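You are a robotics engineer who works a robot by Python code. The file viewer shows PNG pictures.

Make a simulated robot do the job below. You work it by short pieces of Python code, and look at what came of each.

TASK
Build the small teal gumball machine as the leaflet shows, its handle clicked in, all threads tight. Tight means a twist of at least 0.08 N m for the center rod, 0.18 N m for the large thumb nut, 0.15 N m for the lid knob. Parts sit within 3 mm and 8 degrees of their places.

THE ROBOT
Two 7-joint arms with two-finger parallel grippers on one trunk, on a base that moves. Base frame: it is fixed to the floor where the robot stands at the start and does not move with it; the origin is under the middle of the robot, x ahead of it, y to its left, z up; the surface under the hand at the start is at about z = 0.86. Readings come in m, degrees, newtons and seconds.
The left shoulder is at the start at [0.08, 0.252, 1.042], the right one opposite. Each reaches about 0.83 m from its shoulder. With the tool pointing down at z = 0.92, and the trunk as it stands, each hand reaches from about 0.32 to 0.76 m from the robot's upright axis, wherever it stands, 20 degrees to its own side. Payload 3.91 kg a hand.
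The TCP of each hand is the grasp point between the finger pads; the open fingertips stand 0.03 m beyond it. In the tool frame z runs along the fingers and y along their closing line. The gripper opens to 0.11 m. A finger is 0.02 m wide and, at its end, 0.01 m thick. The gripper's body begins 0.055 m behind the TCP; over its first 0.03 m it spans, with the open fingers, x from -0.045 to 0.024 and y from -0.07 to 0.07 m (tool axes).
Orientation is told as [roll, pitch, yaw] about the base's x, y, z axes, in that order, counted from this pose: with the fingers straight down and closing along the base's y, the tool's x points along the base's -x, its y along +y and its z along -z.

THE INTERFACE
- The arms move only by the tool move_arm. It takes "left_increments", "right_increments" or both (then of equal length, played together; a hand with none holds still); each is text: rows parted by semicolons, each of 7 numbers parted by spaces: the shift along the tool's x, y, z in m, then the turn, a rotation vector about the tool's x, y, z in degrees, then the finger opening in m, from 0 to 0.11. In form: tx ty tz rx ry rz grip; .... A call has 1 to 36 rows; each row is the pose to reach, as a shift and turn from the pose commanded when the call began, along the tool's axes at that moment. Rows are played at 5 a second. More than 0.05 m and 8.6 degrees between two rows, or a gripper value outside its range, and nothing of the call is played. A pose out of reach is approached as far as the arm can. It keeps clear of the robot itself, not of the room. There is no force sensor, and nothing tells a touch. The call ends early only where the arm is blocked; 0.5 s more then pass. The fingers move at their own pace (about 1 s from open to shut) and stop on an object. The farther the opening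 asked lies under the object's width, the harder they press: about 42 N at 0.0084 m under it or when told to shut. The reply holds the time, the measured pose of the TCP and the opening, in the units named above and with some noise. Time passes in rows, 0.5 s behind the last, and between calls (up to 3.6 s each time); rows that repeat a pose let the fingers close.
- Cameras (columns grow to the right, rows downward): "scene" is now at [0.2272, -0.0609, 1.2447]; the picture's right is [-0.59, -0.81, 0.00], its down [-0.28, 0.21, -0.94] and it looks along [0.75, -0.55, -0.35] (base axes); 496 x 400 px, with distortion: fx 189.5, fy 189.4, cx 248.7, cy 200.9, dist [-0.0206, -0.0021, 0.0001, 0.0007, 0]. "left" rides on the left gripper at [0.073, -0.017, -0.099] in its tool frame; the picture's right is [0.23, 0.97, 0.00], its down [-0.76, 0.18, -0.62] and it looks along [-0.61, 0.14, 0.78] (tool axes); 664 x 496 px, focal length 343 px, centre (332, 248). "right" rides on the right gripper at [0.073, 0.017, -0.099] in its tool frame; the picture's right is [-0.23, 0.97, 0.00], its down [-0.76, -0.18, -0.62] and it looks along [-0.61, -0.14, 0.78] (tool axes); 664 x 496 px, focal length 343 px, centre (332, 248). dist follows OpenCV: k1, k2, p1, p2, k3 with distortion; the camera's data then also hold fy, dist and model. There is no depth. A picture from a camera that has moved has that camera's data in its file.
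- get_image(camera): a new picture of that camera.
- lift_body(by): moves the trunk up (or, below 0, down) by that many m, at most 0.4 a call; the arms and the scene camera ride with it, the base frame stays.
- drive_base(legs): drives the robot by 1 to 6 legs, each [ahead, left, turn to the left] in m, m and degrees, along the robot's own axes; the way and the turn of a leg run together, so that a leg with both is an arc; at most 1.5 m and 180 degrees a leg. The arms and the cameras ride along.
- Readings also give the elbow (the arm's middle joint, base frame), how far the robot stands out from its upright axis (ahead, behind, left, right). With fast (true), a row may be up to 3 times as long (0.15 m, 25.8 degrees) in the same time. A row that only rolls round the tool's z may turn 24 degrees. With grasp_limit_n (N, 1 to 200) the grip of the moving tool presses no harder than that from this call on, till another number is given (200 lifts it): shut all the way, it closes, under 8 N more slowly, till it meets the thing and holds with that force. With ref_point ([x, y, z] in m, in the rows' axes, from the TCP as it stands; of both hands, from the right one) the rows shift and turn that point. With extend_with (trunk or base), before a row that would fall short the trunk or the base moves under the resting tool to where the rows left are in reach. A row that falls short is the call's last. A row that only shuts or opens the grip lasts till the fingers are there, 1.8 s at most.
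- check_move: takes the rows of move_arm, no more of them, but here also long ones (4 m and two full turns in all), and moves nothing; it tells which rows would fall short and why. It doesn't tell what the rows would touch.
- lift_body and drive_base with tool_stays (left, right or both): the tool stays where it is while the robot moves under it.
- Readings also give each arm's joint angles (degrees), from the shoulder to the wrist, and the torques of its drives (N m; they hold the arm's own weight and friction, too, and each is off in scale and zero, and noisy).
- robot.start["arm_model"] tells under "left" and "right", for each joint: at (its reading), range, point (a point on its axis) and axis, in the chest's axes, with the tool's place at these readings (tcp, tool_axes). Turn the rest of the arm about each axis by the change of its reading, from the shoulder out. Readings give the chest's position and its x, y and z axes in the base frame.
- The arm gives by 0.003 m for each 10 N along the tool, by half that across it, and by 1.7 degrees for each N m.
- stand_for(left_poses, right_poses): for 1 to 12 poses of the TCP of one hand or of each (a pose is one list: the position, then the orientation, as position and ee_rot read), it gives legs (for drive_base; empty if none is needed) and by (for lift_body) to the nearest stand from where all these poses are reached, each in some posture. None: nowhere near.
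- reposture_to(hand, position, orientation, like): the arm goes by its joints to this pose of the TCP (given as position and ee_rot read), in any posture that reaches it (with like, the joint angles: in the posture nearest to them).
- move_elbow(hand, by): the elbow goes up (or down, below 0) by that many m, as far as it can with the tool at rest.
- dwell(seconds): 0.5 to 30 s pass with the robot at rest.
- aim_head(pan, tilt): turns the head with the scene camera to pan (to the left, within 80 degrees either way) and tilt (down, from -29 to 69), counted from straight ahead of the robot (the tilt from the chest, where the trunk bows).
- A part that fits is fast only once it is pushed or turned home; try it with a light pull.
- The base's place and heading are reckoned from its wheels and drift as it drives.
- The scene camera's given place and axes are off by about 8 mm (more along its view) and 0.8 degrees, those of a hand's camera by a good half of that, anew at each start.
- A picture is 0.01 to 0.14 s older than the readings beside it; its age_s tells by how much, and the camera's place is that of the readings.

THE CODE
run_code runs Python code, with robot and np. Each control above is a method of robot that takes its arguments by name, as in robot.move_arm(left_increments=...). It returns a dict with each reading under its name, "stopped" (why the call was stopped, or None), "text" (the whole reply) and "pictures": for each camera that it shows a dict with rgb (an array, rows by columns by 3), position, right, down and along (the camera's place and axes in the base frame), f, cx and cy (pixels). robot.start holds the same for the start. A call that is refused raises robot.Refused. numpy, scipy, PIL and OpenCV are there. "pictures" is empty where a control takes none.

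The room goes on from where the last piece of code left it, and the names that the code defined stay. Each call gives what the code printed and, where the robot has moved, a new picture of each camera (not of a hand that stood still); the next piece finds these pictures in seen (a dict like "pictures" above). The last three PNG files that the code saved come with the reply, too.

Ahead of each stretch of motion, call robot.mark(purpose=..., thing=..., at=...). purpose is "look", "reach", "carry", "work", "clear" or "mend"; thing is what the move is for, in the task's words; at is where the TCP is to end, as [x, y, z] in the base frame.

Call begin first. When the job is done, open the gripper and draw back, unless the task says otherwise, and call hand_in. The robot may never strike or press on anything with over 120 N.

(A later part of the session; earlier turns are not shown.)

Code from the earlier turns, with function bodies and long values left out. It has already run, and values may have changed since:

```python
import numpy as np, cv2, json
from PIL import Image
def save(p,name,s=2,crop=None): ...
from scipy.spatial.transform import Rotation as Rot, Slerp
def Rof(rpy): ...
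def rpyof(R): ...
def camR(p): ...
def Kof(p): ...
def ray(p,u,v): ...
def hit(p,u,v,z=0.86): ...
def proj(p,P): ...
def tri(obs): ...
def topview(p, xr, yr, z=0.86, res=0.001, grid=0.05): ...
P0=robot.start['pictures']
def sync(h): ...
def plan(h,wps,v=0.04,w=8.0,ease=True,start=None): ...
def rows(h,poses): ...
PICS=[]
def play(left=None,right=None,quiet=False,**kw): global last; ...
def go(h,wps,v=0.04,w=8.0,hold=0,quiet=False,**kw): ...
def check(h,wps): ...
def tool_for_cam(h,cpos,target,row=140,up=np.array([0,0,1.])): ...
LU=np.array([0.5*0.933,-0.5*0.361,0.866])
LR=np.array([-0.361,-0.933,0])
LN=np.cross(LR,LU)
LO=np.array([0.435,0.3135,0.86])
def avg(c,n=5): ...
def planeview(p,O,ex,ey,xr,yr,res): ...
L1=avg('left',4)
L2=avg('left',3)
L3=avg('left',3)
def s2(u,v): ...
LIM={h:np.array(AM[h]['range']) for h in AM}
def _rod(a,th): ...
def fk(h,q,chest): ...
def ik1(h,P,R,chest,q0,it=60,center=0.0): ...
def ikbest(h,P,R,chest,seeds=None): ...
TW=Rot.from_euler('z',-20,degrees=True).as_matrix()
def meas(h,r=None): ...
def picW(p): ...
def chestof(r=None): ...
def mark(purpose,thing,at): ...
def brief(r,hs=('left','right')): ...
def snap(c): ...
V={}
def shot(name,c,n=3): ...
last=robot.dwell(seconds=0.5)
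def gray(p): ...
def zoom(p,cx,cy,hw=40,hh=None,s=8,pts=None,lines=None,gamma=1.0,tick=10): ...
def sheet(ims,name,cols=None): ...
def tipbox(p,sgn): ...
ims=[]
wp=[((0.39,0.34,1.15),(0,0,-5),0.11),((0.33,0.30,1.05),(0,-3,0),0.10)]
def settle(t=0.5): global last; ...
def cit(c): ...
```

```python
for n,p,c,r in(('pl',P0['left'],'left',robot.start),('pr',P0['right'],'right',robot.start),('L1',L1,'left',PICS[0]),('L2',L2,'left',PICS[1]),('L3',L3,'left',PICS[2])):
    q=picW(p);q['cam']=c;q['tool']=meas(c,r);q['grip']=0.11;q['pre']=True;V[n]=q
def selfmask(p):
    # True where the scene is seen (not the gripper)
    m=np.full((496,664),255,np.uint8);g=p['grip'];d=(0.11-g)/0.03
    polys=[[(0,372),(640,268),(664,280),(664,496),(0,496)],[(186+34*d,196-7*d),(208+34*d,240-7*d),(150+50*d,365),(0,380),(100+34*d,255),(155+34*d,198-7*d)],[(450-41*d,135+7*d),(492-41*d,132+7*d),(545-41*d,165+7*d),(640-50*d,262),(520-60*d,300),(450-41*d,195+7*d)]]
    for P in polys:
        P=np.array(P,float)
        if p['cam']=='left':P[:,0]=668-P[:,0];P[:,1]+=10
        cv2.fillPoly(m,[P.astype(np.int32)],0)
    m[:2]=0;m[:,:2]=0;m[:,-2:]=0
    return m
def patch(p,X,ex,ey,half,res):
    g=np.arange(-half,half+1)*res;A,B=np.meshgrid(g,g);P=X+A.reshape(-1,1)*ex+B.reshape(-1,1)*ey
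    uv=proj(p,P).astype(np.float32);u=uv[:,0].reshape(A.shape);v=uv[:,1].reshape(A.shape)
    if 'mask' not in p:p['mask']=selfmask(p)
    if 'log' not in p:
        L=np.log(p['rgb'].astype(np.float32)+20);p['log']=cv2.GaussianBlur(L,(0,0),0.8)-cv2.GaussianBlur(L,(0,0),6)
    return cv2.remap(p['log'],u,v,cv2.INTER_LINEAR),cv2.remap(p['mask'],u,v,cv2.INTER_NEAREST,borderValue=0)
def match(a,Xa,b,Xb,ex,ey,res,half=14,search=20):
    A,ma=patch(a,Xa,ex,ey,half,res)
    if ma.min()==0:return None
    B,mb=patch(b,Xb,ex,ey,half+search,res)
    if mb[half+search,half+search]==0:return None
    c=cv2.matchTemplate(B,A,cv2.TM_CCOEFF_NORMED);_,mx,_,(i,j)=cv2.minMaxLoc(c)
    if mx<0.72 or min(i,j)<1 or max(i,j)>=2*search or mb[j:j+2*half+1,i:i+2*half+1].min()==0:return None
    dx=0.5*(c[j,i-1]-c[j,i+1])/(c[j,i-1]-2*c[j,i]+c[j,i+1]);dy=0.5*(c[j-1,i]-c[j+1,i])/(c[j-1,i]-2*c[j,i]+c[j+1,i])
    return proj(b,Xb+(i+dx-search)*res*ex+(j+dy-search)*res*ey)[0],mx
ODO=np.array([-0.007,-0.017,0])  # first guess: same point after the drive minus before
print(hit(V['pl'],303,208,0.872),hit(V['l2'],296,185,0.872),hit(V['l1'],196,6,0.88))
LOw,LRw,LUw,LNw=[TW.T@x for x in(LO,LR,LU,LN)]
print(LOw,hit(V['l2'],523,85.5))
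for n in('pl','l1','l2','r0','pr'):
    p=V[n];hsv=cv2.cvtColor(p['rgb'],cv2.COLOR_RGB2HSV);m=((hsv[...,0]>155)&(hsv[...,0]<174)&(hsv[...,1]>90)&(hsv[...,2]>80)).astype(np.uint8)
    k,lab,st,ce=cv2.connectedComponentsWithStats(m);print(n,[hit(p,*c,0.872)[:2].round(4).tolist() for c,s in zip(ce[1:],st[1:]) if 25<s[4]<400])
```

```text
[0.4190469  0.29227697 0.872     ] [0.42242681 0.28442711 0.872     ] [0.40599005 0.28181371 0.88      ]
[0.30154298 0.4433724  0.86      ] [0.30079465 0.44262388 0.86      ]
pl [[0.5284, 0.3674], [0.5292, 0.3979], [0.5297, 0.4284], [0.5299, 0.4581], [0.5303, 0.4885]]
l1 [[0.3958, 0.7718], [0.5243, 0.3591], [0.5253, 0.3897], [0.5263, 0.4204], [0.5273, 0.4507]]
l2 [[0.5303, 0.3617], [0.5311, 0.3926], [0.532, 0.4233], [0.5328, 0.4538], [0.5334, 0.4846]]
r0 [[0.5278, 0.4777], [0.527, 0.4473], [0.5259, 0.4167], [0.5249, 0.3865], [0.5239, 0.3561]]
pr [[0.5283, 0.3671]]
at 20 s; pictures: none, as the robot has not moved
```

```python
EX,EY,EZ=np.eye(3)
def hitplane(p,u,v,O,N):
    d=ray(p,u,v);o=p['position'];return o+d*((O-o)@N)/(d@N)
TR=[]  # tracks: dict(X, obs={view:uv})
def build(refs,views,leaf,zs=0.867,mind=0.012,nmax=120,res=None):
    for ref in refs:
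        a=V[ref];a.setdefault('mask',selfmask(a))
        pts=cv2.goodFeaturesToTrack(cv2.GaussianBlur(gray(a),(0,0),1.0),400,0.02,9,mask=cv2.erode(a['mask'],np.ones((15,15))),blockSize=7)[:,0]
        cnt=0
        for u,v in pts:
            Xl=hitplane(a,u,v,LOw,LNw);s,t=(Xl-LOw)@LRw,(Xl-LOw)@LUw;onleaf=(-0.43<s<0.005 and 0<t<0.32)
            if leaf:
                if not(-0.42<s<-0.01 and 0.01<t<0.3):continue
                X=Xl;ex,ey=LRw,LUw;rs=0.0008
            else:
                X=hit(a,u,v,zs);ex,ey=EX,EY;rs=res or 0.0008
                if onleaf or not(0.28<X[0]<0.73 and -0.25<X[1]<0.55):continue
            if any(np.linalg.norm(X-t_['X'])<mind for t_ in TR):continue
            obs={ref:np.array([u,v],float)}
            for n in views:
                if n==ref:continue
                m=match(a,X,V[n],X,ex,ey,rs)
                if m:obs[n]=m[0]
            if len(obs)>=3 or (leaf and len(obs)>=2):TR.append(dict(X=X,obs=obs,leaf=leaf));cnt+=1
            if cnt>=nmax:break
hv=['pl','pr','L1','L2','L3','l1','l2','r0','r1']
build(['L3','L1','L2'],['pl','L1','L2','L3','l1','l2'],True,mind=0.025,nmax=40)
build(['l2','pr','r1','pl','l1','r0'],['pl','pr','l1','l2','r0','r1'],False)
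print(len(TR),sum(t['leaf'] for t in TR),{n:sum(n in t['obs'] for t in TR) for n in hv})
CTN={'left':(np.array([0.0735,-0.0174,-0.0988]),Rot.from_rotvec([-32.5,-25.75,73.75],degrees=True).as_matrix()),'right':(np.array([0.0735,0.0174,-0.0988]),Rot.from_rotvec([-27.42,-34.53,98.6],degrees=True).as_matrix())}
from scipy.sparse import lil_matrix
def runBA(TR,views,src='cam',pert=None,verbose=True,fs=0.4):
    vi={n:i for i,n in enumerate(views)};O=[(k,vi[n],*uv) for k,t in enumerate(TR) for n,uv in t['obs'].items() if n in vi];O=np.array(O);ki=O[:,0].astype(int);ii=O[:,1].astype(int)
    base=[]
    for n in views:
        p=V[n]
        if src=='cam':base.append((p.get('pos0',p['position']),p.get('R0',camR(p))))
        else:P,R=p['tool'];base.append((P+R@CTN[p['cam']][0],R@CTN[p['cam']][1]))
    nv=len(views);ng=15+6*nv
    def cams(x):
        Ps=[];Rs=[]
        for i,n in enumerate(views):
            c=x[0:6] if V[n]['cam']=='left' else x[6:12];P,R=base[i]
            P=P+R@c[:3];R=R@Rot.from_rotvec(c[3:]).as_matrix()
            if V[n].get('pre'):
                Rz=Rot.from_rotvec([0,0,x[14]]).as_matrix();P=Rz@P+[x[12],x[13],0];R=Rz@R
            e=x[15+6*i:21+6*i];Ps.append(P+e[:3]);Rs.append(Rot.from_rotvec(e[3:]).as_matrix()@R)
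        return np.array(Ps),np.array(Rs)
    sp,sr=pert or (1e-5,1e-5)
    sig=np.r_[[0.004]*3,[0.008]*3,[0.004]*3,[0.008]*3,0.02,0.02,0.02,np.tile([sp]*3+[sr]*3,nv)]
    def f(x):
        Ps,Rs=cams(x);X=x[ng:].reshape(-1,3);c=np.einsum('nij,ni->nj',Rs[ii],X[ki]-Ps[ii])
        return np.r_[(c[:,:2]/c[:,2:]*343.4+[331.5,247.5]-O[:,2:]).ravel(),x[:ng]/sig*fs]
    x=np.r_[np.zeros(ng),np.array([t['X'] for t in TR]).ravel()];n2=2*len(O)
    for it in range(25):
        r=f(x);J=np.zeros((len(r),len(x)))
        for j in range(ng):
            y=x.copy();y[j]+=1e-6;J[:,j]=(f(y)-r)/1e-6
        for a in range(3):
            y=x.copy();y[ng+a::3]+=1e-6;d=((f(y)-r)/1e-6)[:n2];J[np.arange(n2),ng+3*np.repeat(ki,2)+a]=d
        e=np.linalg.norm(r[:n2].reshape(-1,2),axis=1);c=max(0.7,6*0.7**it);w=np.r_[np.repeat(1/(1+(e/c)**2),2),np.ones(ng)]
        H=J.T@(J*w[:,None])+1e-3*np.eye(len(x));x=x-np.linalg.solve(H,J.T@(w*r))
    sd=np.sqrt(np.diag(np.linalg.inv(H)))*fs
    if verbose:
        print(src,pert,'median px',np.median(e).round(3),'frac<1',(e<1).mean().round(2),{n:np.median(e[ii==i]).round(2) for i,n in enumerate(views) if (ii==i).any()})
        for nm,o in(('left',0),('right',6)):print('  ',nm,'mm',(x[o:o+3]*1e3).round(2),'+-',(sd[o:o+3]*1e3).round(1),'deg',np.degrees(x[o+3:o+6]).round(2),'+-',np.degrees(sd[o+3:o+6]).round(2))
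        print('   odo',(x[12:14]*1e3).round(1),np.degrees(x[14]).round(2))
    return x,cams(x),e
for src in('cam','tool'):res=runBA(TR,hv,src)
res=runBA(TR,hv,'cam',(0.0007,0.0015));print((res[0][15:15+54].reshape(-1,6)*[1e3,1e3,1e3,57.3,57.3,57.3]).round(2))
```

```text
117 57 {'pl': 32, 'pr': 34, 'L1': 45, 'L2': 21, 'L3': 30, 'l1': 39, 'l2': 36, 'r0': 55, 'r1': 38}
cam None median px 0.209 frac<1 0.91 {'pl': np.float64(0.29), 'pr': np.float64(0.26), 'L1': np.float64(0.1), 'L2': np.float64(0.09), 'L3': np.float64(0.07), 'l1': np.float64(0.25), 'l2': np.float64(0.23), 'r0': np.float64(0.39), 'r1': np.float64(0.26)}
   left mm [-10.73  -4.88   9.45] +- [0.8 0.6 0.4] deg [-0.59  0.5   0.05] +- [0.06 0.04 0.03]
   right mm [-0.96  3.44 13.6 ] +- [0.8 0.7 0.6] deg [0.48 0.39 0.15] +- [0.06 0.06 0.04]
   odo [-5. -3.] -0.58
tool None median px 0.162 frac<1 0.92 {'pl': np.float64(0.24), 'pr': np.float64(0.19), 'L1': np.float64(0.05), 'L2': np.float64(0.08), 'L3': np.float64(0.03), 'l1': np.float64(0.15), 'l2': np.float64(0.21), 'r0': np.float64(0.38), 'r1': np.float64(0.3)}
   left mm [-8.92 -7.31  7.54] +- [0.7 0.6 0.4] deg [-0.51  0.68 -0.13] +- [0.06 0.04 0.03]
   right mm [ 0.27 -1.86  7.18] +- [0.8 0.7 0.6] deg [-0.13  0.45  0.05] +- [0.06 0.06 0.04]
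   odo [-6.1 -3.4] -0.6
cam (0.0007, 0.0015) median px 0.109 frac<1 0.94 {'pl': np.float64(0.27), 'pr': np.float64(0.19), 'L1': np.float64(0.03), 'L2': np.float64(0.03), 'L3': np.float64(0.02), 'l1': np.float64(0.12), 'l2': np.float64(0.15), 'r0': np.float64(0.24), 'r1': np.float64(0.23)}
   left mm [-4.55 -1.95  5.37] +- [2.4 1.8 1.4] deg [-0.43  0.6   0.04] +- [0.17 0.13 0.16]
   right mm [6.57 0.2  4.64] +- [2.4 1.9 1.8] deg [-0.05  0.15  0.05] +- [0.19 0.17 0.16]
   odo [-3.  -2.4] -0.59
[[-0.31  0.13  0.4   0.04 -0.   -0.04]
 [ 0.13 -0.43  0.19 -0.04 -0.03  0.05]
 [ 0.68  0.57  0.09  0.01 -0.02  0.03]
 [-0.24 -0.14  0.55  0.03 -0.02 -0.01]
 [-0.26 -0.14 -0.43 -0.02  0.03  0.01]
 [-0.19 -0.52 -0.43 -0.05  0.04  0.03]
 [ 0.03 -0.1  -0.06  0.02 -0.02  0.02]
 [-0.33  0.6  -0.13  0.01  0.05  0.01]
 [ 0.48  0.02 -0.17  0.04 -0.04 -0.05]]
at 20 s; pictures: none, as the robot has not moved
```

```python
FO=[('right',0.11,-1,1,179.5,204.3),('right',0.11,-1,-1,200.5,239.3),('right',0.11,1,1,457.3,143.7),('right',0.11,1,-1,457.3,188.7),
('right',0.08,-1,1,213.2,196.8),('right',0.08,-1,-1,231.5,232.7),('right',0.08,1,1,416,152.3),('right',0.08,1,-1,419,198),
('left',0.1101,-1,1,200.7,154.7),('left',0.1101,-1,-1,200.7,199),('left',0.1101,1,1,480.5,213),('left',0.1101,1,-1,459.3,248)]
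def runBA(TR,views,pert=(0.0004,0.0008),verbose=True,fs=0.4,fprior=(0.002,0.003,0.001,0.0007),freef=1e-5,x0=None,its=18):
    vi={n:i for i,n in enumerate(views)};TRu=[t for t in TR if sum(n in vi for n in t['obs'])>=2]
    O=np.array([(k,vi[n],*uv) for k,t in enumerate(TRu) for n,uv in t['obs'].items() if n in vi]);ki=O[:,0].astype(int);ii=O[:,1].astype(int)
    base=[]
    for n in views:
        p=V[n];P,R=p['tool'];base.append((P+R@CTN[p['cam']][0],R@CTN[p['cam']][1]))
    nv=len(views);G=20;ng=G+6*nv
    def cams(x):
        Ps=[];Rs=[];dR=Rot.from_rotvec(x[G:ng].reshape(-1,6)[:,3:]).as_matrix();Rc={'left':Rot.from_rotvec(x[3:6]).as_matrix(),'right':Rot.from_rotvec(x[9:12]).as_matrix()}
        for i,n in enumerate(views):
            c=x[0:6] if V[n]['cam']=='left' else x[6:12];P,R=base[i]
            P=P+R@c[:3];R=R@Rc[V[n]['cam']]
            if V[n].get('pre'):
                Rz=_rod([0,0,1],x[14]);P=Rz@P+[x[12],x[13],0];R=Rz@R
            Ps.append(P+x[G+6*i:G+3+6*i]);Rs.append(dR[i]@R)
        return np.array(Ps),np.array(Rs)
    def mount(x,c):
        d=x[0:6] if c=='left' else x[6:12];t,R=CTN[c];return t+R@d[:3],R@Rot.from_rotvec(d[3:]).as_matrix()
    sp,sr=pert
    sig=np.r_[[0.006]*3,[0.008]*3,[0.006]*3,[0.008]*3,0.02,0.02,0.02,fprior,freef,np.tile([sp]*3+[sr]*3,nv)]
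    def f(x):
        Ps,Rs=cams(x);X=x[ng:].reshape(-1,3);c=np.einsum('nij,ni->nj',Rs[ii],X[ki]-Ps[ii]);F=343.4*(1+x[19]);fr=[];M={c_:mount(x,c_) for c_ in CTN}
        for c_,g,sy,sx,u,v in FO:
            t,R=M[c_];q=(np.array([x[15]+sx*(0.01+x[17]),sy*(g/2+x[18]),0.03+x[16]])-t)@R;fr+=list((q[:2]/q[2]*F+[331.5,247.5]-[u,v])*fs/0.6)
        return np.r_[(c[:,:2]/c[:,2:]*F+[331.5,247.5]-O[:,2:]).ravel(),x[:ng]/sig*fs,fr]
    x=np.r_[np.zeros(ng),np.array([t['X'] for t in TRu]).ravel()];n2=2*len(O)
    for it in range(its):
        r=f(x);J=np.zeros((len(r),len(x)))
        for j in range(ng):
            y=x.copy();y[j]+=1e-7;J[:,j]=(f(y)-r)/1e-7
        for a in range(3):
            y=x.copy();y[ng+a::3]+=1e-7;d=((f(y)-r)/1e-7)[:n2];J[np.arange(n2),ng+3*np.repeat(ki,2)+a]=d
        e=np.linalg.norm(r[:n2].reshape(-1,2),axis=1);c=max(0.7,10*0.65**it);w=np.r_[np.repeat(1/(1+(e/c)**2),2),np.ones(len(r)-n2)]
        H=J.T@(J*w[:,None])+1e-3*np.eye(len(x));x=x-np.linalg.solve(H,J.T@(w*r))
    sd=np.sqrt(np.diag(np.linalg.inv(H)))*fs;E=x[G:ng].reshape(-1,6)
    if verbose:
        print('median px',np.median(e).round(3),'frac<1',(e<1).mean().round(2),'finger rms',(r[n2+ng:].std()*0.6/fs).round(2),'pose rms mm/deg',(E[:,:3].std()*1e3).round(2),np.degrees(E[:,3:].std()).round(3))
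        for nm,o in(('left',0),('right',6)):print('  ',nm,'mm',(x[o:o+3]*1e3).round(2),'+-',(sd[o:o+3]*1e3).round(1),'deg',np.degrees(x[o+3:o+6]).round(2),'+-',np.degrees(sd[o+3:o+6]).round(2),'tool',mount(x,nm)[0].round(4))
        print('   finger dx,dz,dw,dy',(x[15:19]*1e3).round(2),'+-',(sd[15:19]*1e3).round(2),'f',round(x[19],4),'odo',(x[12:14]*1e3).round(1),np.degrees(x[14]).round(2))
    return dict(x=x,cams=cams(x),e=e,mount={c:mount(x,c) for c in CTN},X=x[ng:].reshape(-1,3),TR=TRu,views=views,E=E)
res=runBA(TR,hv);res2=runBA(TR,hv,freef=0.02);res3=runBA(TR,hv,fprior=(0.01,0.01,0.002,0.004))
z=np.array([X[2] for X,t in zip(res['X'],res['TR']) if not t['leaf']]);print(np.sort(z).round(4))
```

```text
median px 0.119 frac<1 0.94 finger rms 0.46 pose rms mm/deg 0.2 0.026
   left mm [-5.66 -5.78  7.77] +- [0.4 1.  0.8] deg [-0.45  0.56  0.02] +- [0.11 0.08 0.07] tool [ 0.0719 -0.0228 -0.0891]
   right mm [ 5.13 -0.44  7.1 ] +- [0.4 1.  0.8] deg [0.15 0.12 0.16] +- [0.11 0.1  0.06] tool [ 0.0684  0.0215 -0.093 ]
   finger dx,dz,dw,dy [ 1.32 -1.3  -0.51  0.61] +- [0.97 1.2  0.1  0.38] f -0.0 odo [-5.3 -3. ] -0.6
median px 0.121 frac<1 0.94 finger rms 0.46 pose rms mm/deg 0.2 0.027
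   left mm [-5.76 -5.42  8.83] +- [0.4 1.  0.9] deg [-0.42  0.57  0.01] +- [0.11 0.08 0.07] tool [ 0.071  -0.0227 -0.0885]
   right mm [ 5.35 -0.23  8.2 ] +- [0.4 1.  1. ] deg [0.12 0.07 0.14] +- [0.11 0.1  0.07] tool [ 0.0675  0.0215 -0.0922]
   finger dx,dz,dw,dy [ 1.   -1.41 -0.53  0.53] +- [0.97 1.2  0.1  0.38] f -0.0055 odo [-5.5 -2.8] -0.62
median px 0.119 frac<1 0.94 finger rms 0.47 pose rms mm/deg 0.2 0.026
   left mm [-5.61 -5.96  7.59] +- [0.5 1.1 0.8] deg [-0.45  0.55  0.01] +- [0.11 0.09 0.07] tool [ 0.0722 -0.0228 -0.0891]
   right mm [ 5.16 -0.62  6.87] +- [0.4 1.1 0.9] deg [0.14 0.1  0.15] +- [0.11 0.1  0.07] tool [ 0.0686  0.0216 -0.093 ]
   finger dx,dz,dw,dy [ 1.45 -1.13 -0.49  0.71] +- [1.17 1.47 0.12 0.5 ] f -0.0 odo [-5.3 -3. ] -0.6
[0.8221 0.8516 0.8588 0.8598 0.8599 0.8599 0.8604 0.8605 0.8605 0.8606
 0.8609 0.8612 0.8617 0.8618 0.8618 0.8619 0.8621 0.8621 0.8622 0.8628
 0.8628 0.8629 0.863  0.8635 0.8636 0.8643 0.8646 0.8646 0.865  0.865
 0.8654 0.8656 0.8659 0.8662 0.8676 0.8678 0.8681 0.8682 0.8687 0.8689
 0.8689 0.869  0.869  0.869  0.8691 0.8693 0.8694 0.8695 0.8696 0.8696
 0.8699 0.8703 0.8707 0.8708 0.8712 0.8722 0.8725 0.8726 0.8743 0.887 ]
at 20 s; pictures: none, as the robot has not moved
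```

```python
def applycal(res):
    global MOUNT
    MOUNT=res['mount']
    for n,p in V.items():
        if p['cam']=='scene':continue
        if n in res['views']:
            i=res['views'].index(n);P,R=res['cams'][0][i],res['cams'][1][i]
        elif p.get('pre'):continue
        else:
            Pt,Rt=p['tool'];P,R=Pt+Rt@MOUNT[p['cam']][0],Rt@MOUNT[p['cam']][1]
        p['position']=P;p['right'],p['down'],p['along']=R.T;p['cx'],p['cy']=331.5,247.5
applycal(res)
def shot(name,c,n=3):
    p=avg(c,n);p['cam']=c
    if c!='scene':
        p['tool']=Pt,Rt=meas(c);p['grip']=last[c+'_grip_width'];p['given']=(p['position'].copy(),camR(p))
        p['position']=Pt+Rt@MOUNT[c][0];p['right'],p['down'],p['along']=(Rt@MOUNT[c][1]).T;p['cx'],p['cy']=331.5,247.5
    V[name]=p;return p
sheet([zoom(V['l2'],305,135,110,120,5,gamma=0.8,tick=20)],'a.png')
sheet([zoom(V['r1'],341,135,40,75,5),zoom(V['r0'],428,165,45,75,5),zoom(V['l1'],90,160,55,75,5)],'b.png')
```

```text
at 20 s; pictures: a.png, b.png
```

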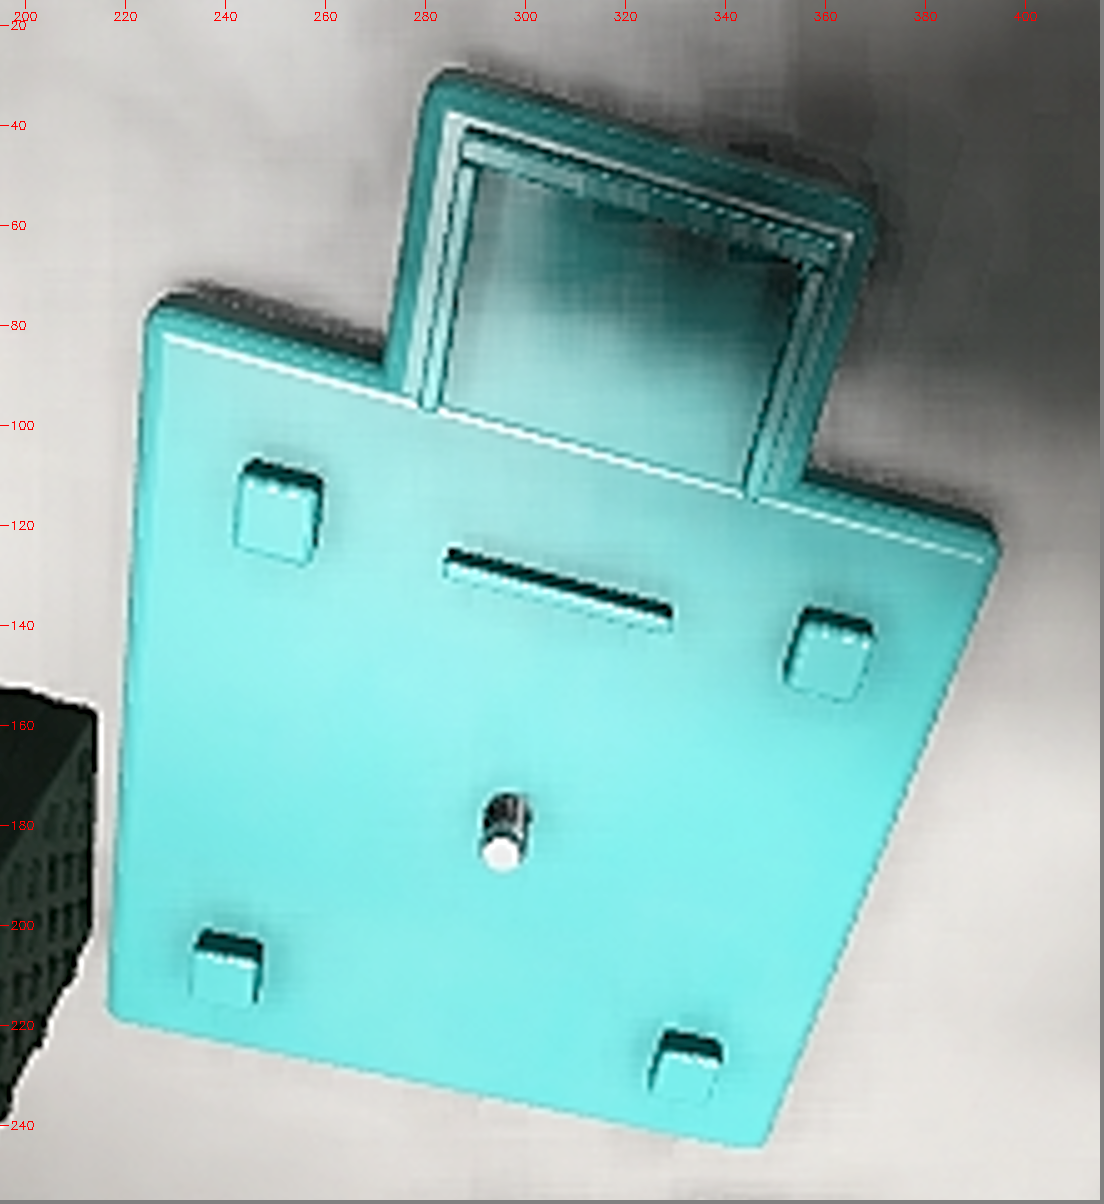

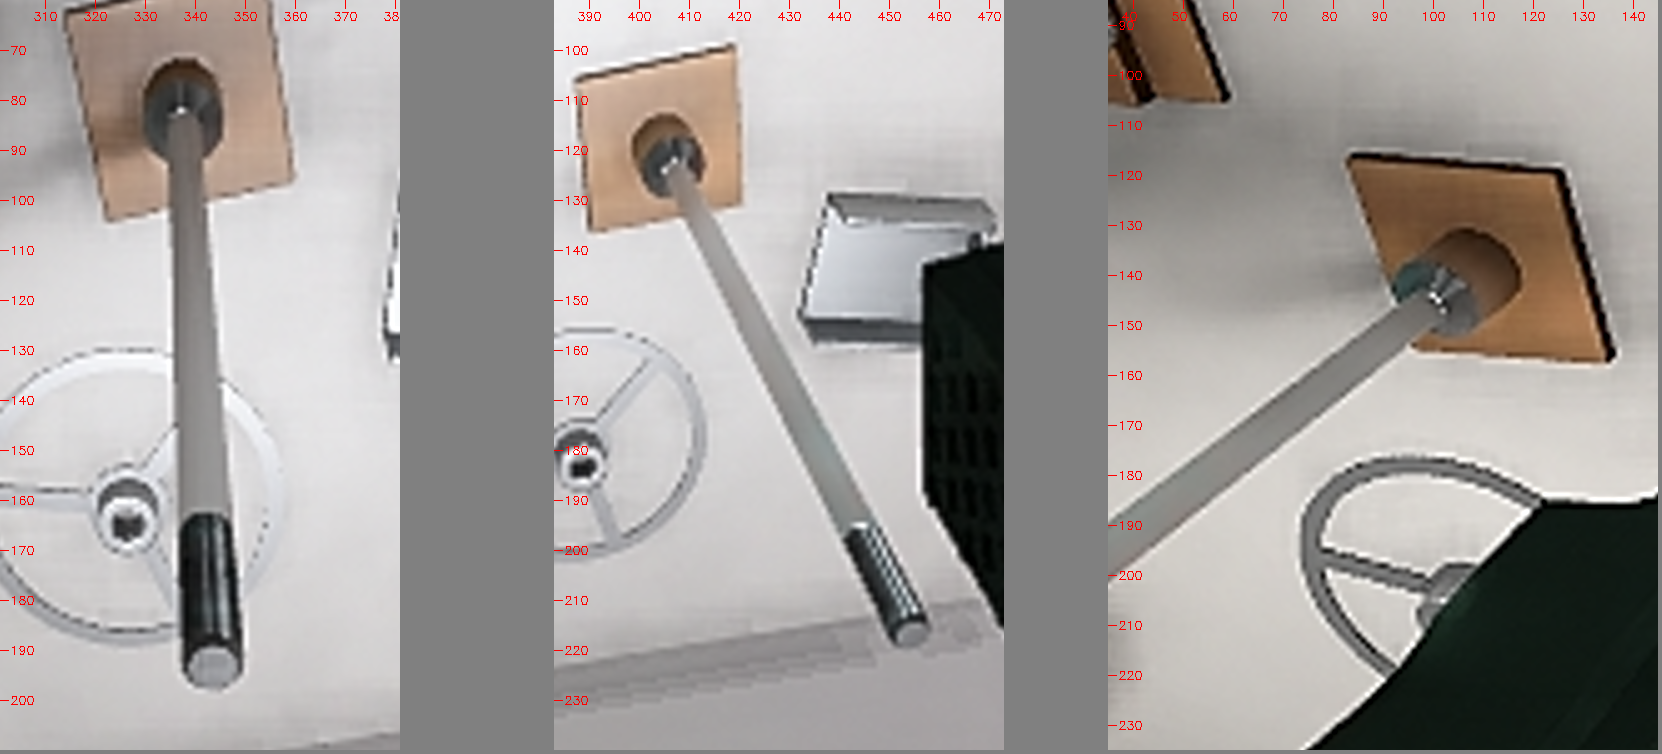

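```python
np.set_printoptions(precision=4,suppress=True,linewidth=160)
print('rodtop',tri([(V['r1'],343.3,192.7),(V['r0'],454,216.3)]))
print('coupling top',tri([(V['r1'],337.5,84.5),(V['r0'],407,123.5),(V['l1'],100.5,144)]))
print('coupling bottom',tri([(V['r1'],337.2,78.5),(V['r0'],404.7,118.7),(V['l1'],108.7,138.5)]))
def circ(C,r,n=EZ,k=48):
    n=np.array(n,float);a=np.cross(n,[1,0.1,0]);a/=np.linalg.norm(a);b=np.cross(n,a);t=np.linspace(0,2*np.pi,k+1)[:,None]
    return np.array(C)+r*(np.cos(t)*a+np.sin(t)*b)
def tv(p,c,half,z,res=0.00025,grid=0.01,gamma=1.0):
    hx,hy=(half,half) if np.isscalar(half) else half
    xr=(c[0]-hx,c[0]+hx);yr=(c[1]-hy,c[1]+hy)
    im=topview(p,xr,yr,z,res,None)
    if gamma!=1:im=(255*(im/255.)**gamma).astype(np.uint8)
    ov=im.copy()
    for gx in np.arange(np.ceil(xr[0]/grid),np.floor(xr[1]/grid)+1)*grid:
        r_=int(round((xr[1]-gx)/res));cv2.line(ov,(0,r_),(im.shape[1],r_),(255,0,255),1)
    for gy in np.arange(np.ceil(yr[0]/grid),np.floor(yr[1]/grid)+1)*grid:
        c_=int(round((yr[1]-gy)/res));cv2.line(ov,(c_,0),(c_,im.shape[0]),(255,0,255),1)
    im=cv2.addWeighted(im,0.8,ov,0.2,0)
    for gx in np.arange(np.ceil(xr[0]/grid),np.floor(xr[1]/grid)+1)*grid: cv2.putText(im,'%d'%round(gx*1000),(1,int(round((xr[1]-gx)/res))+4),0,0.38,(255,0,0),1)
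    for gy in np.arange(np.ceil(yr[0]/grid),np.floor(yr[1]/grid)+1)*grid: cv2.putText(im,'%d'%round(gy*1000),(int(round((yr[1]-gy)/res))-11,10),0,0.38,(255,0,0),1)
    return im
sheet([tv(V[n],(0.395,0.283),(0.105,0.08),0.872,0.0003) for n in('l2','pl','l1')],'a.png')
print('stud top',tri([(V['l2'],295.4,185.6),(V['pl'],303,210)]))
sheet([zoom(V['pl'],303,208,15,15,10),zoom(V['l1'],196,12,15,15,10),zoom(V['l2'],296,182,15,15,10)],'b.png')
```

```text
rodtop (array([0.5567, 0.1422, 1.1484]), [array([ 0.1, -0.3]), array([-0.1,  0.2])])
coupling top (array([0.5565, 0.1426, 0.8873]), [array([ 0.1, -0.4]), array([-0.2, -0.1]), array([0.2, 0.6])])
coupling bottom (array([0.5555, 0.1428, 0.8681]), [array([0.2, 0.8]), array([ 0.1, -0.1]), array([-0.3, -0.7])])
stud top (array([0.4095, 0.2821, 0.89  ]), [array([ 0. , -0.5]), array([-0.1,  0.4])])
at 20 s; pictures: a.png, b.png
```

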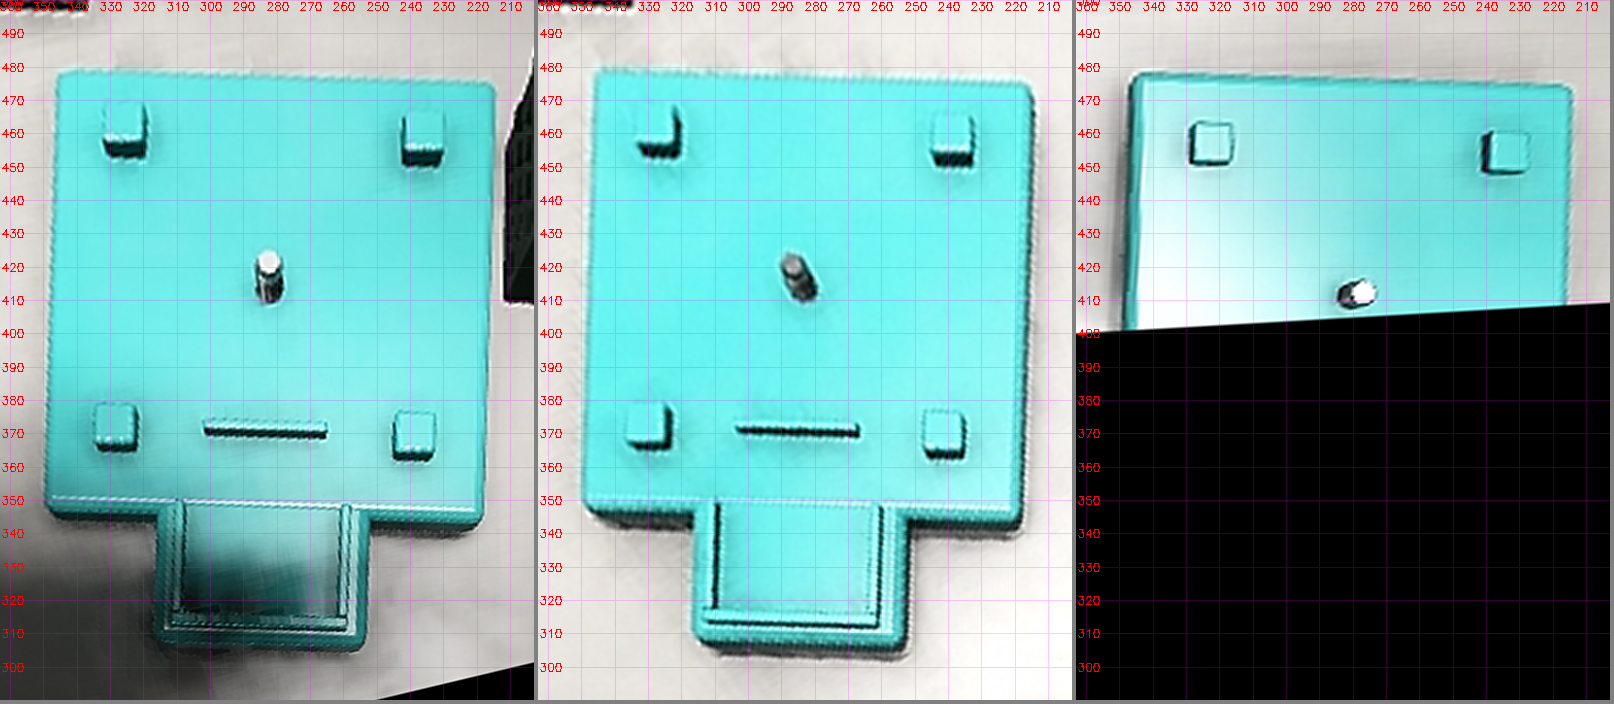

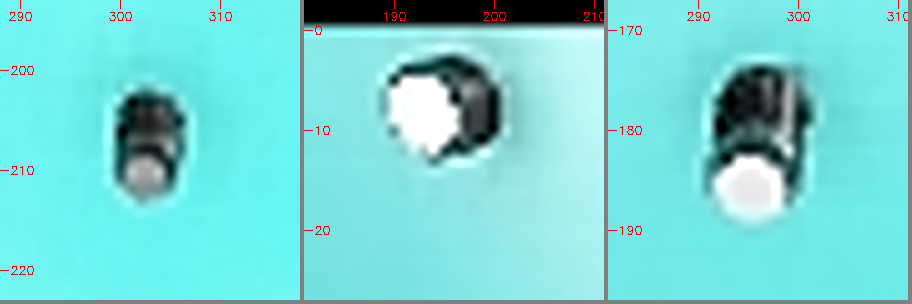

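```python
print('stud top',tri([(V['l2'],295.3,185.8),(V['pl'],302.5,210.2),(V['l1'],193,8.3)]))
print('stud foot',tri([(V['l2'],296.3,177.8),(V['pl'],303.1,204.9),(V['l1'],196.5,7.7)]))
L0=np.array([0.2955,0.440,0.86])
Lx=[res['X'][k] for k,t in enumerate(res['TR']) if t['leaf']];Lx=np.array(Lx);c=Lx.mean(0);n=np.linalg.svd(Lx-c)[2][2];n*=np.sign(n[2]);print('leaf',c,n)
LNw=n;LRw=np.cross(EZ,n);LRw/=np.linalg.norm(LRw);LUw=np.cross(LNw,LRw);LOw=hitplane(V['l2'],523,85.5,c,n);print(LOw,LRw,LUw,'top corner',hitplane(V['l1'],357.5,158,c,n))
def dleaf(P):
    d=np.atleast_2d(P)-LOw;s=d@LRw;t=d@LUw;nn=d@LNw
    return np.sqrt((s-np.clip(s,-0.44,0))**2+(t-np.clip(t,0,0.325))**2+nn**2)
def armpts(h,q,ch=None):
    P,R,pts,_=fk(h,q,ch or chestof());k=np.linspace(0,1,8)[:,None]
    S=np.vstack([pts[1]+k*(pts[3]-pts[1]),pts[3]+k*(pts[5]-pts[3]),pts[5]+k*(P-0.1*R[:,2]-pts[5])]);rad=np.r_[np.full(8,0.073),np.linspace(0.073,0.055,8),np.full(8,0.055)]
    return S,rad,pts
def simpath(h,poses,q0=None):
    q=np.array(q0 if q0 is not None else last[h+'_joint angles']);out=[]
    for p,R,g in poses:
        q,e,pts=ik1(h,p,R,chestof(),q,it=12);S,rad,_=armpts(h,q);out.append((q.copy(),e,pts[3],(dleaf(S)-rad).min()))
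    return out
YB=-1.7
pg=np.array([0.318,0.2848,0.8935]);Rg=Rof((0,-25,YB))
ps=plan('left',[(pg-0.06*Rg[:,2],Rg,0.085),(pg,Rg,0.085)],v=0.025)
for q,e,el,d in simpath('left',ps):print(q.round(0),round(e,4),el.round(3),round(d,3))
```

```text
stud top (array([0.4109, 0.2821, 0.8884]), [array([ 0. , -0.4]), array([-0.1,  0.3]), array([ 0., -0.])])
stud foot (array([0.411 , 0.282 , 0.8761]), [array([0.1, 0.2]), array([-0.2, -0. ]), array([ 0.2, -0.3])])
leaf [0.3819 0.6004 1.0009] [-0.8651  0.0136  0.5015]
[0.3008 0.4333 0.8655] [-0.0157 -0.9999  0.    ] [ 0.5014 -0.0079  0.8652] top corner [0.4516 0.4312 1.1257]
[102.  24. -95. 131.  83. -87. 107.] 0.0 [0.37  0.6   1.253] 0.071
[100.  21. -99. 134.  74. -87. 113.] 0.0 [0.373 0.588 1.243] 0.061
[  99.   19. -104.  136.   65.  -88.  119.] 0.0 [0.377 0.574 1.23 ] 0.049
[  96.   16. -109.  137.   56.  -90.  124.] 0.0 [0.38  0.556 1.215] 0.037
[  94.   12. -114.  137.   47.  -94.  129.] 0.0 [0.38  0.536 1.197] 0.026
[  92.   12. -117.  134.   43.  -91.  128.] 0.0 [0.378 0.539 1.187] 0.022
[  90.   13. -119.  130.   41.  -88.  126.] 0.0 [0.376 0.542 1.177] 0.02
[  90.   13. -120.  129.   39.  -87.  126.] 0.0 [0.375 0.543 1.172] 0.018
at 20 s; pictures: none, as the robot has not moved
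```

```python
def manifold(h,P,R,q0,step=6,n=60):
    q0,e,_=ik1(h,np.array(P),R,chestof(),q0);out=[]
    if e>1e-3:return out
    for sg in(-1,1):
        q=q0.copy();prev=None;br=[]
        for i in range(n):
            p,Rt,pts,axs=fk(h,q,chestof());J=np.vstack([np.cross(axs,p-pts).T,0.2*axs.T]);nv=np.linalg.svd(J)[2][-1]
            nv*=np.sign(nv@prev) if prev is not None else sg*np.sign(nv[np.abs(nv).argmax()]);prev=nv
            qn=q+step*nv
            if (qn<LIM[h][:,0]).any() or (qn>LIM[h][:,1]).any():break
            q,e,pts=ik1(h,np.array(P),R,chestof(),qn,it=6);br.append(q.copy())
        out=(br[::-1]+[q0]) if sg<0 else out+br
    return out
def showman(h,P,R,q0,k=4):
    for q in manifold(h,P,R,q0)[::k]:
        S,rad,pts=armpts(h,q);print(q.round(0),pts[3].round(3),'leaf',(dleaf(S)-rad).min().round(3),'margin',np.minimum(q-LIM[h][:,0],LIM[h][:,1]-q).min().round(0))
showman('left',pg,Rg,[90,13,-120,129,39,-87,126]);print()
showman('left',*meas('left'),last['left_joint angles'])
```

```text
[-12. -21. -34. 129. -37. -91.   9.] [-0.041  0.362  0.956] leaf 0.112 margin 2.0
[  -3.   -9.  -40.  129.  -29. -100.   22.] [0.    0.425 0.925] leaf 0.112 margin 14.0
[   7.    2.  -47.  129.  -20. -106.   37.] [0.052 0.481 0.914] leaf 0.112 margin 9.0
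[  17.   10.  -56.  129.  -10. -109.   51.] [0.109 0.527 0.92 ] leaf 0.112 margin 6.0
[  28.   16.  -66.  129.    1. -111.   65.] [0.166 0.56  0.941] leaf 0.083 margin 4.0
[  41.   20.  -76.  129.   11. -109.   79.] [0.222 0.581 0.973] leaf 0.051 margin 6.0
[  54.   22.  -88.  129.   20. -106.   92.] [0.273 0.59  1.015] leaf 0.028 margin 9.0
[  67.   21. -100.  129.   28. -100.  105.] [0.318 0.585 1.066] leaf 0.015 margin 15.0
[  80.   17. -112.  129.   35.  -93.  117.] [0.355 0.567 1.125] leaf 0.012 margin 15.0
[  93.   11. -123.  129.   41.  -84.  128.] [0.379 0.533 1.188] leaf 0.022 margin 15.0
[ 104.    2. -132.  129.   45.  -74.  140.] [0.387 0.484 1.251] leaf 0.055 margin 15.0
[ 115.   -9. -140.  129.   46.  -62.  152.] [0.374 0.424 1.307] leaf 0.096 margin 7.0
[ 124.  -21. -147.  129.   45.  -51.  166.] [0.342 0.36  1.347] leaf 0.112 margin 0.0

[  75.   20.  -68.  129.   75. -115.  100.] [0.349 0.583 1.122] leaf 0.015 margin 0.0
[  89.   24.  -80.  129.   82. -101.  103.] [0.364 0.6   1.189] leaf 0.037 margin 14.0
[103.  24. -93. 129.  87. -88. 104.] [0.368 0.604 1.258] leaf 0.076 margin 15.0
[ 116.   22. -106.  129.   93.  -74.  104.] [0.362 0.593 1.327] leaf 0.118 margin 15.0
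[ 129.   17. -118.  129.   99.  -60.  103.] [0.345 0.567 1.393] leaf 0.124 margin 15.0
[ 141.   10. -128.  129.  107.  -46.   99.] [0.318 0.528 1.449] leaf 0.124 margin 15.0
[ 150.    1. -136.  129.  119.  -34.   91.] [0.285 0.482 1.488] leaf 0.124 margin 11.0
[ 156.   -6. -142.  129.  134.  -25.   78.] [0.257 0.441 1.507] leaf 0.124 margin 5.0
[ 160.  -11. -145.  129.  150.  -21.   63.] [0.235 0.411 1.515] leaf 0.124 margin 2.0
at 20 s; pictures: none, as the robot has not moved
```

```python
mark("reach","base plate",pg)
last=robot.move_elbow(hand='left',by=0.06);brief(last,('left',))
ROD0=np.array([0.5567,0.1422,1.1484])
mark("reach","center rod",ROD0+[0,0,-0.02])
play(left=plan('left',[(pg-0.065*Rg[:,2],Rg,0.09)],v=0.025),right=plan('right',[(ROD0+[0,0,0.048],(0,0,0),0.035)],v=0.015))
settle();shot('l3','left');shot('r2','right')
S,rad,_=armpts('left',last['left_joint angles']);print('leaf clearance',(dleaf(S)-rad).min())
def tongue(C,yaw,z):
    Rz=_rod([0,0,1],np.radians(yaw));P=np.array([(0.065,0.065),(-0.065,0.065),(-0.065,0.032),(-0.103,0.032),(-0.103,-0.032),(-0.065,-0.032),(-0.065,-0.065),(0.065,-0.065),(0.065,0.065)])
    return np.c_[P,np.zeros(len(P))]@Rz.T+[C[0],C[1],z]
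STUD=np.array([0.411,0.2821,0.8884])
p=V['l3'];sheet([zoom(p,330,150,150,100,4,pts=proj(p,STUD),lines=[proj(p,tongue(STUD,YB,0.876)),proj(p,tongue(STUD,YB,0.86))],tick=20),zoom(V['r2'],325,150,40,100,4,lines=[proj(V['r2'],circ(ROD0,0.004)),proj(V['r2'],circ([0.5565,0.1426,0.8873],0.009))],tick=20)],'a.png')
```

```text
left W pos [0.3316 0.2995 1.0515] rot [-0.  -2.9 -0.1] grip 0.1005 | err mm [ 1.6 -0.5  1.5] deg [ 0.   0.1 -0.1]
   q [114.1, 22.8, -104.4, 128.4, 91.7, -75.9, 104.1] tau [13.87, 1.38, 7.71, -0.49, 0.01, -0.11, -0.05] elbow [0.363 0.596 1.316]
t 21.5 stopped None {} chest [0.033 0.242 1.252] base [0.1184, 0.2153, -20.3]
left W pos [0.2909 0.2859 0.9515] rot [  0.2 -25.1  -1.9] grip 0.0902 | err mm [ 0.3  0.3 -0.9] deg [ 0.18 -0.11 -0.12]
   q [104.4, 6.3, -121.5, 137.6, 50.7, -84.6, 137.6] tau [12.25, 0.34, 5.5, 1.95, -0.35, -0.36, 0.07] elbow [0.387 0.504 1.256]
right W pos [0.5583 0.1422 1.1965] rot [ 0.2  0.1 -0.1] grip 0.0348 | err mm [1.6 0.  0.1] deg [ 0.2  0.1 -0.1]
   q [119.0, 19.1, -95.6, 74.1, -73.1, 95.2, -125.1] tau [28.04, 1.0, 7.08, 0.44, 0.02, 0.01, 0.03] elbow [ 0.361 -0.094  1.348]
t 23.4 stopped None {"left joints allow a turn about the tool's z of": [110.0, -70.0], "right joints allow a turn about the tool's z of": [310.0, -40.0]} chest [0.033 0.242 1.252] base [0.1184, 0.2153, -20.3]
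leaf clearance 0.06129748492837574
at 24 s; pictures: scene, right, left
```

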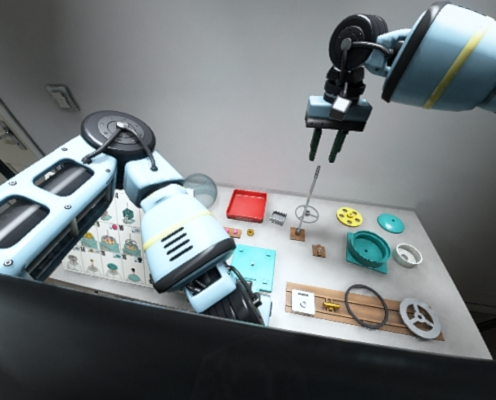

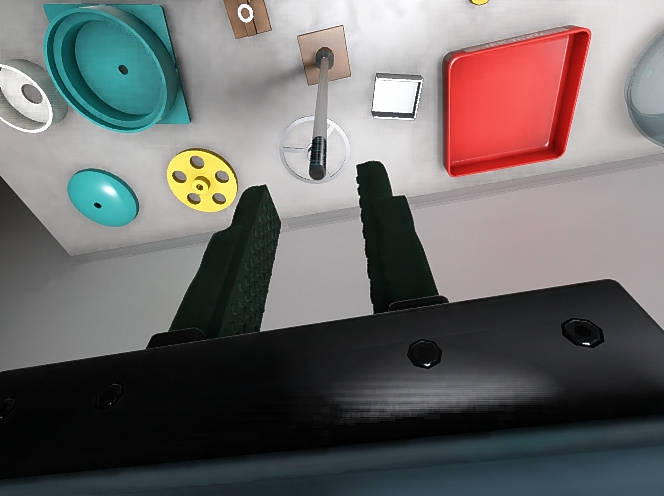

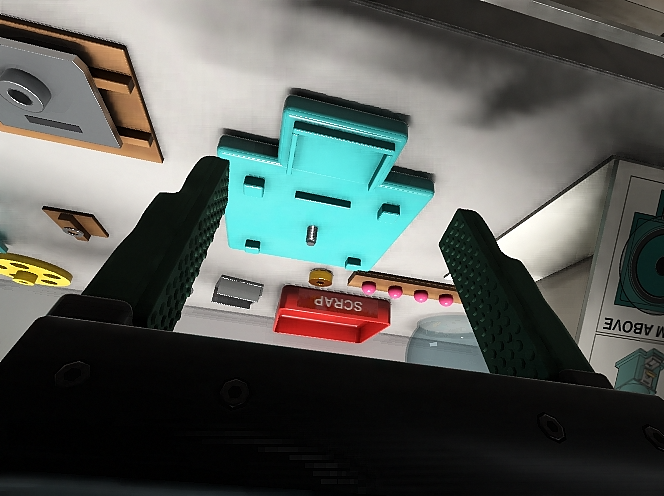

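View /workdir/runs/start0/a.png

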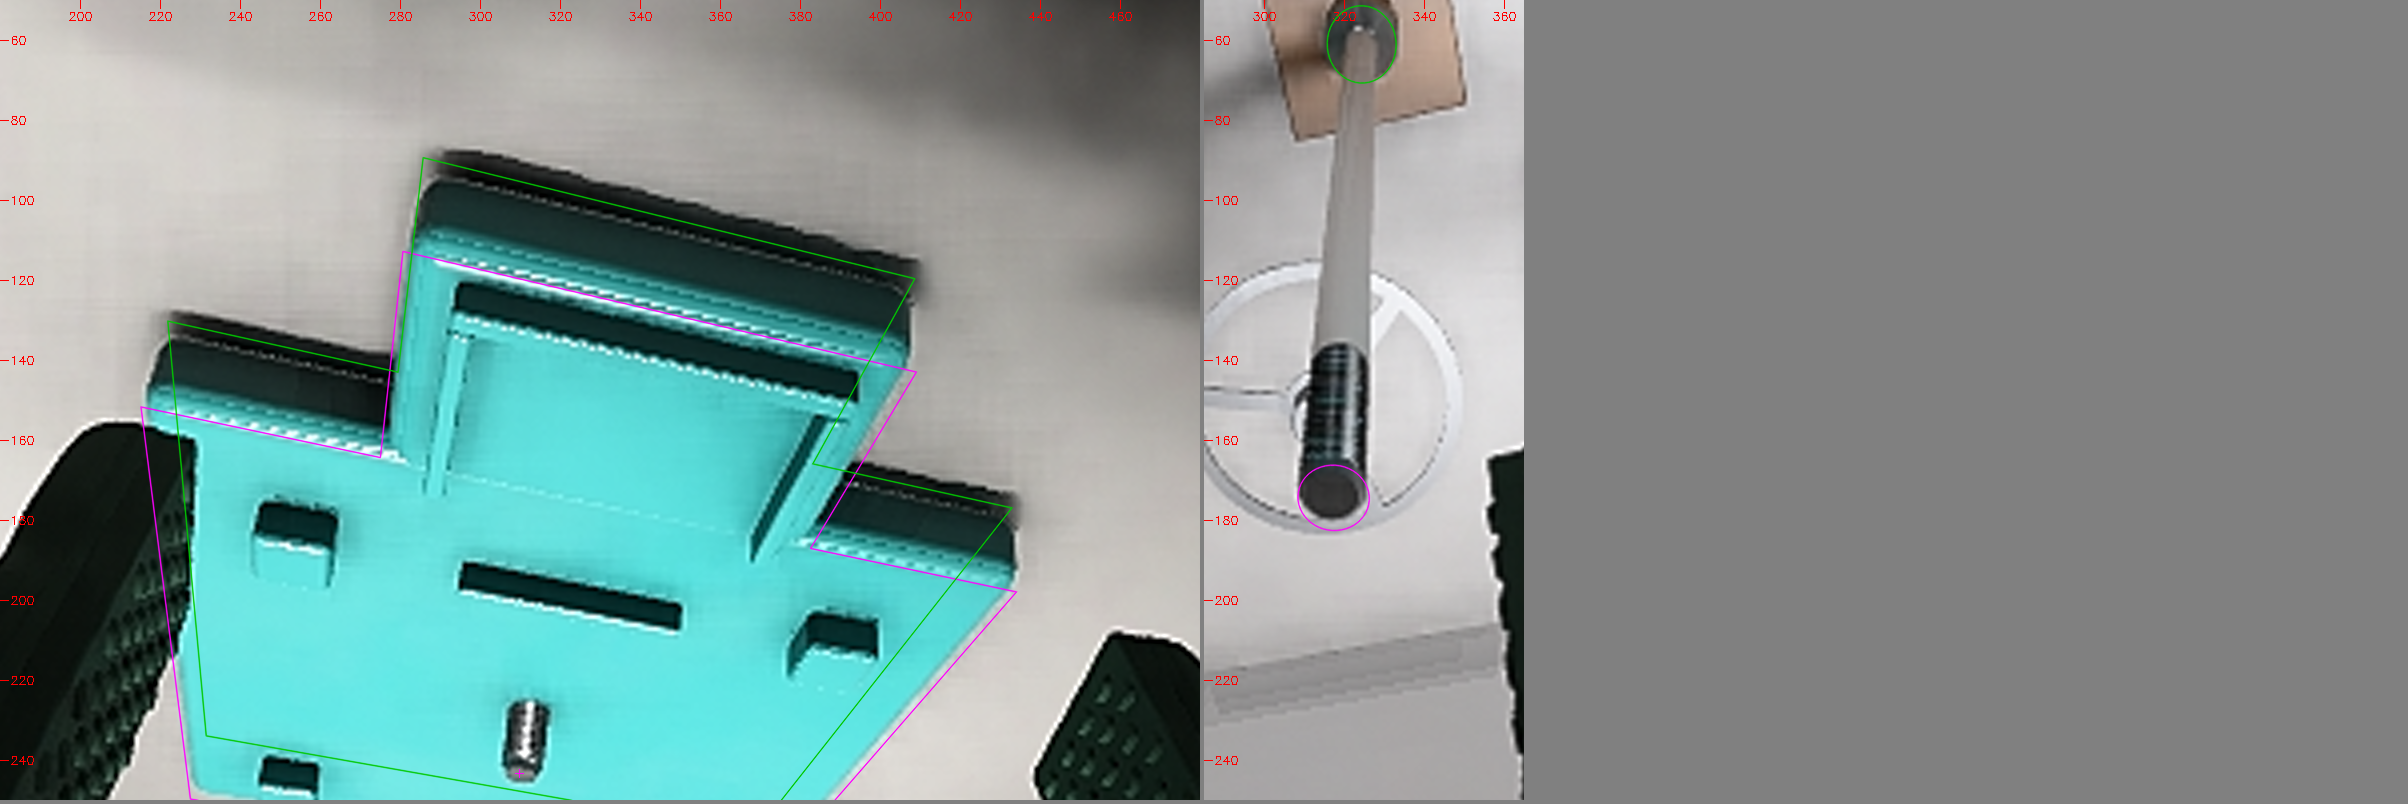

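```python
def sheet(ims,name,cols=None):
    cols=cols or len(ims);rws=[ims[i:i+cols] for i in range(0,len(ims),cols)]
    H=sum(max(i.shape[0] for i in r)+4 for r in rws);W=max(sum(i.shape[1]+4 for i in r) for r in rws);o=np.full((H,W,3),128,np.uint8);y=0
    for r in rws:
        x=0
        for i in r:o[y:y+i.shape[0],x:x+i.shape[1]]=i;x+=i.shape[1]+4
        y+=max(i.shape[0] for i in r)+4
    if W>1900:o=cv2.resize(o,None,fx=1900/W,fy=1900/W,interpolation=cv2.INTER_AREA)
    Image.fromarray(o).save(name)
pg=np.array([0.318,0.2847,0.8948])
play(left=plan('left',[(pg,Rg,0.076)],v=0.015),right=plan('right',[(ROD0+[-0.0007,0,-0.018],(0,0,0),0.022)],v=0.015))
S,rad,_=armpts('left',last['left_joint angles']);print('leaf clearance',(dleaf(S)-rad).min())
```

```text
left W pos [0.3194 0.286  0.8946] rot [  0.2 -25.   -1.9] grip 0.0761 | err mm [ 1.4  1.3 -0.2] deg [ 0.18 -0.01 -0.12]
   q [99.3, 6.7, -128.4, 128.5, 43.0, -78.2, 134.4] tau [13.02, 0.24, 5.8, 2.2, -0.3, -0.31, 0.04] elbow [0.384 0.506 1.225]
right W pos [0.558  0.1438 1.1301] rot [ 0.1  0.1 -0.1] grip 0.0219 | err mm [ 2.   1.6 -0.3] deg [ 0.1  0.1 -0.1]
   q [113.2, 20.4, -97.9, 78.5, -77.4, 89.2, -122.9] tau [29.36, -0.58, 7.02, 0.76, -0.03, 0.0, 0.04] elbow [ 0.365 -0.095  1.317]
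t 25.8 stopped None {"left joints allow a turn about the tool's z of": [90.0, -130.0], "right joints allow a turn about the tool's z of": [310.0, -50.0]} chest [0.032 0.242 1.252] base [0.1184, 0.2153, -20.3]
leaf clearance 0.03925717205149064
at 26 s; pictures: scene, right, left
```

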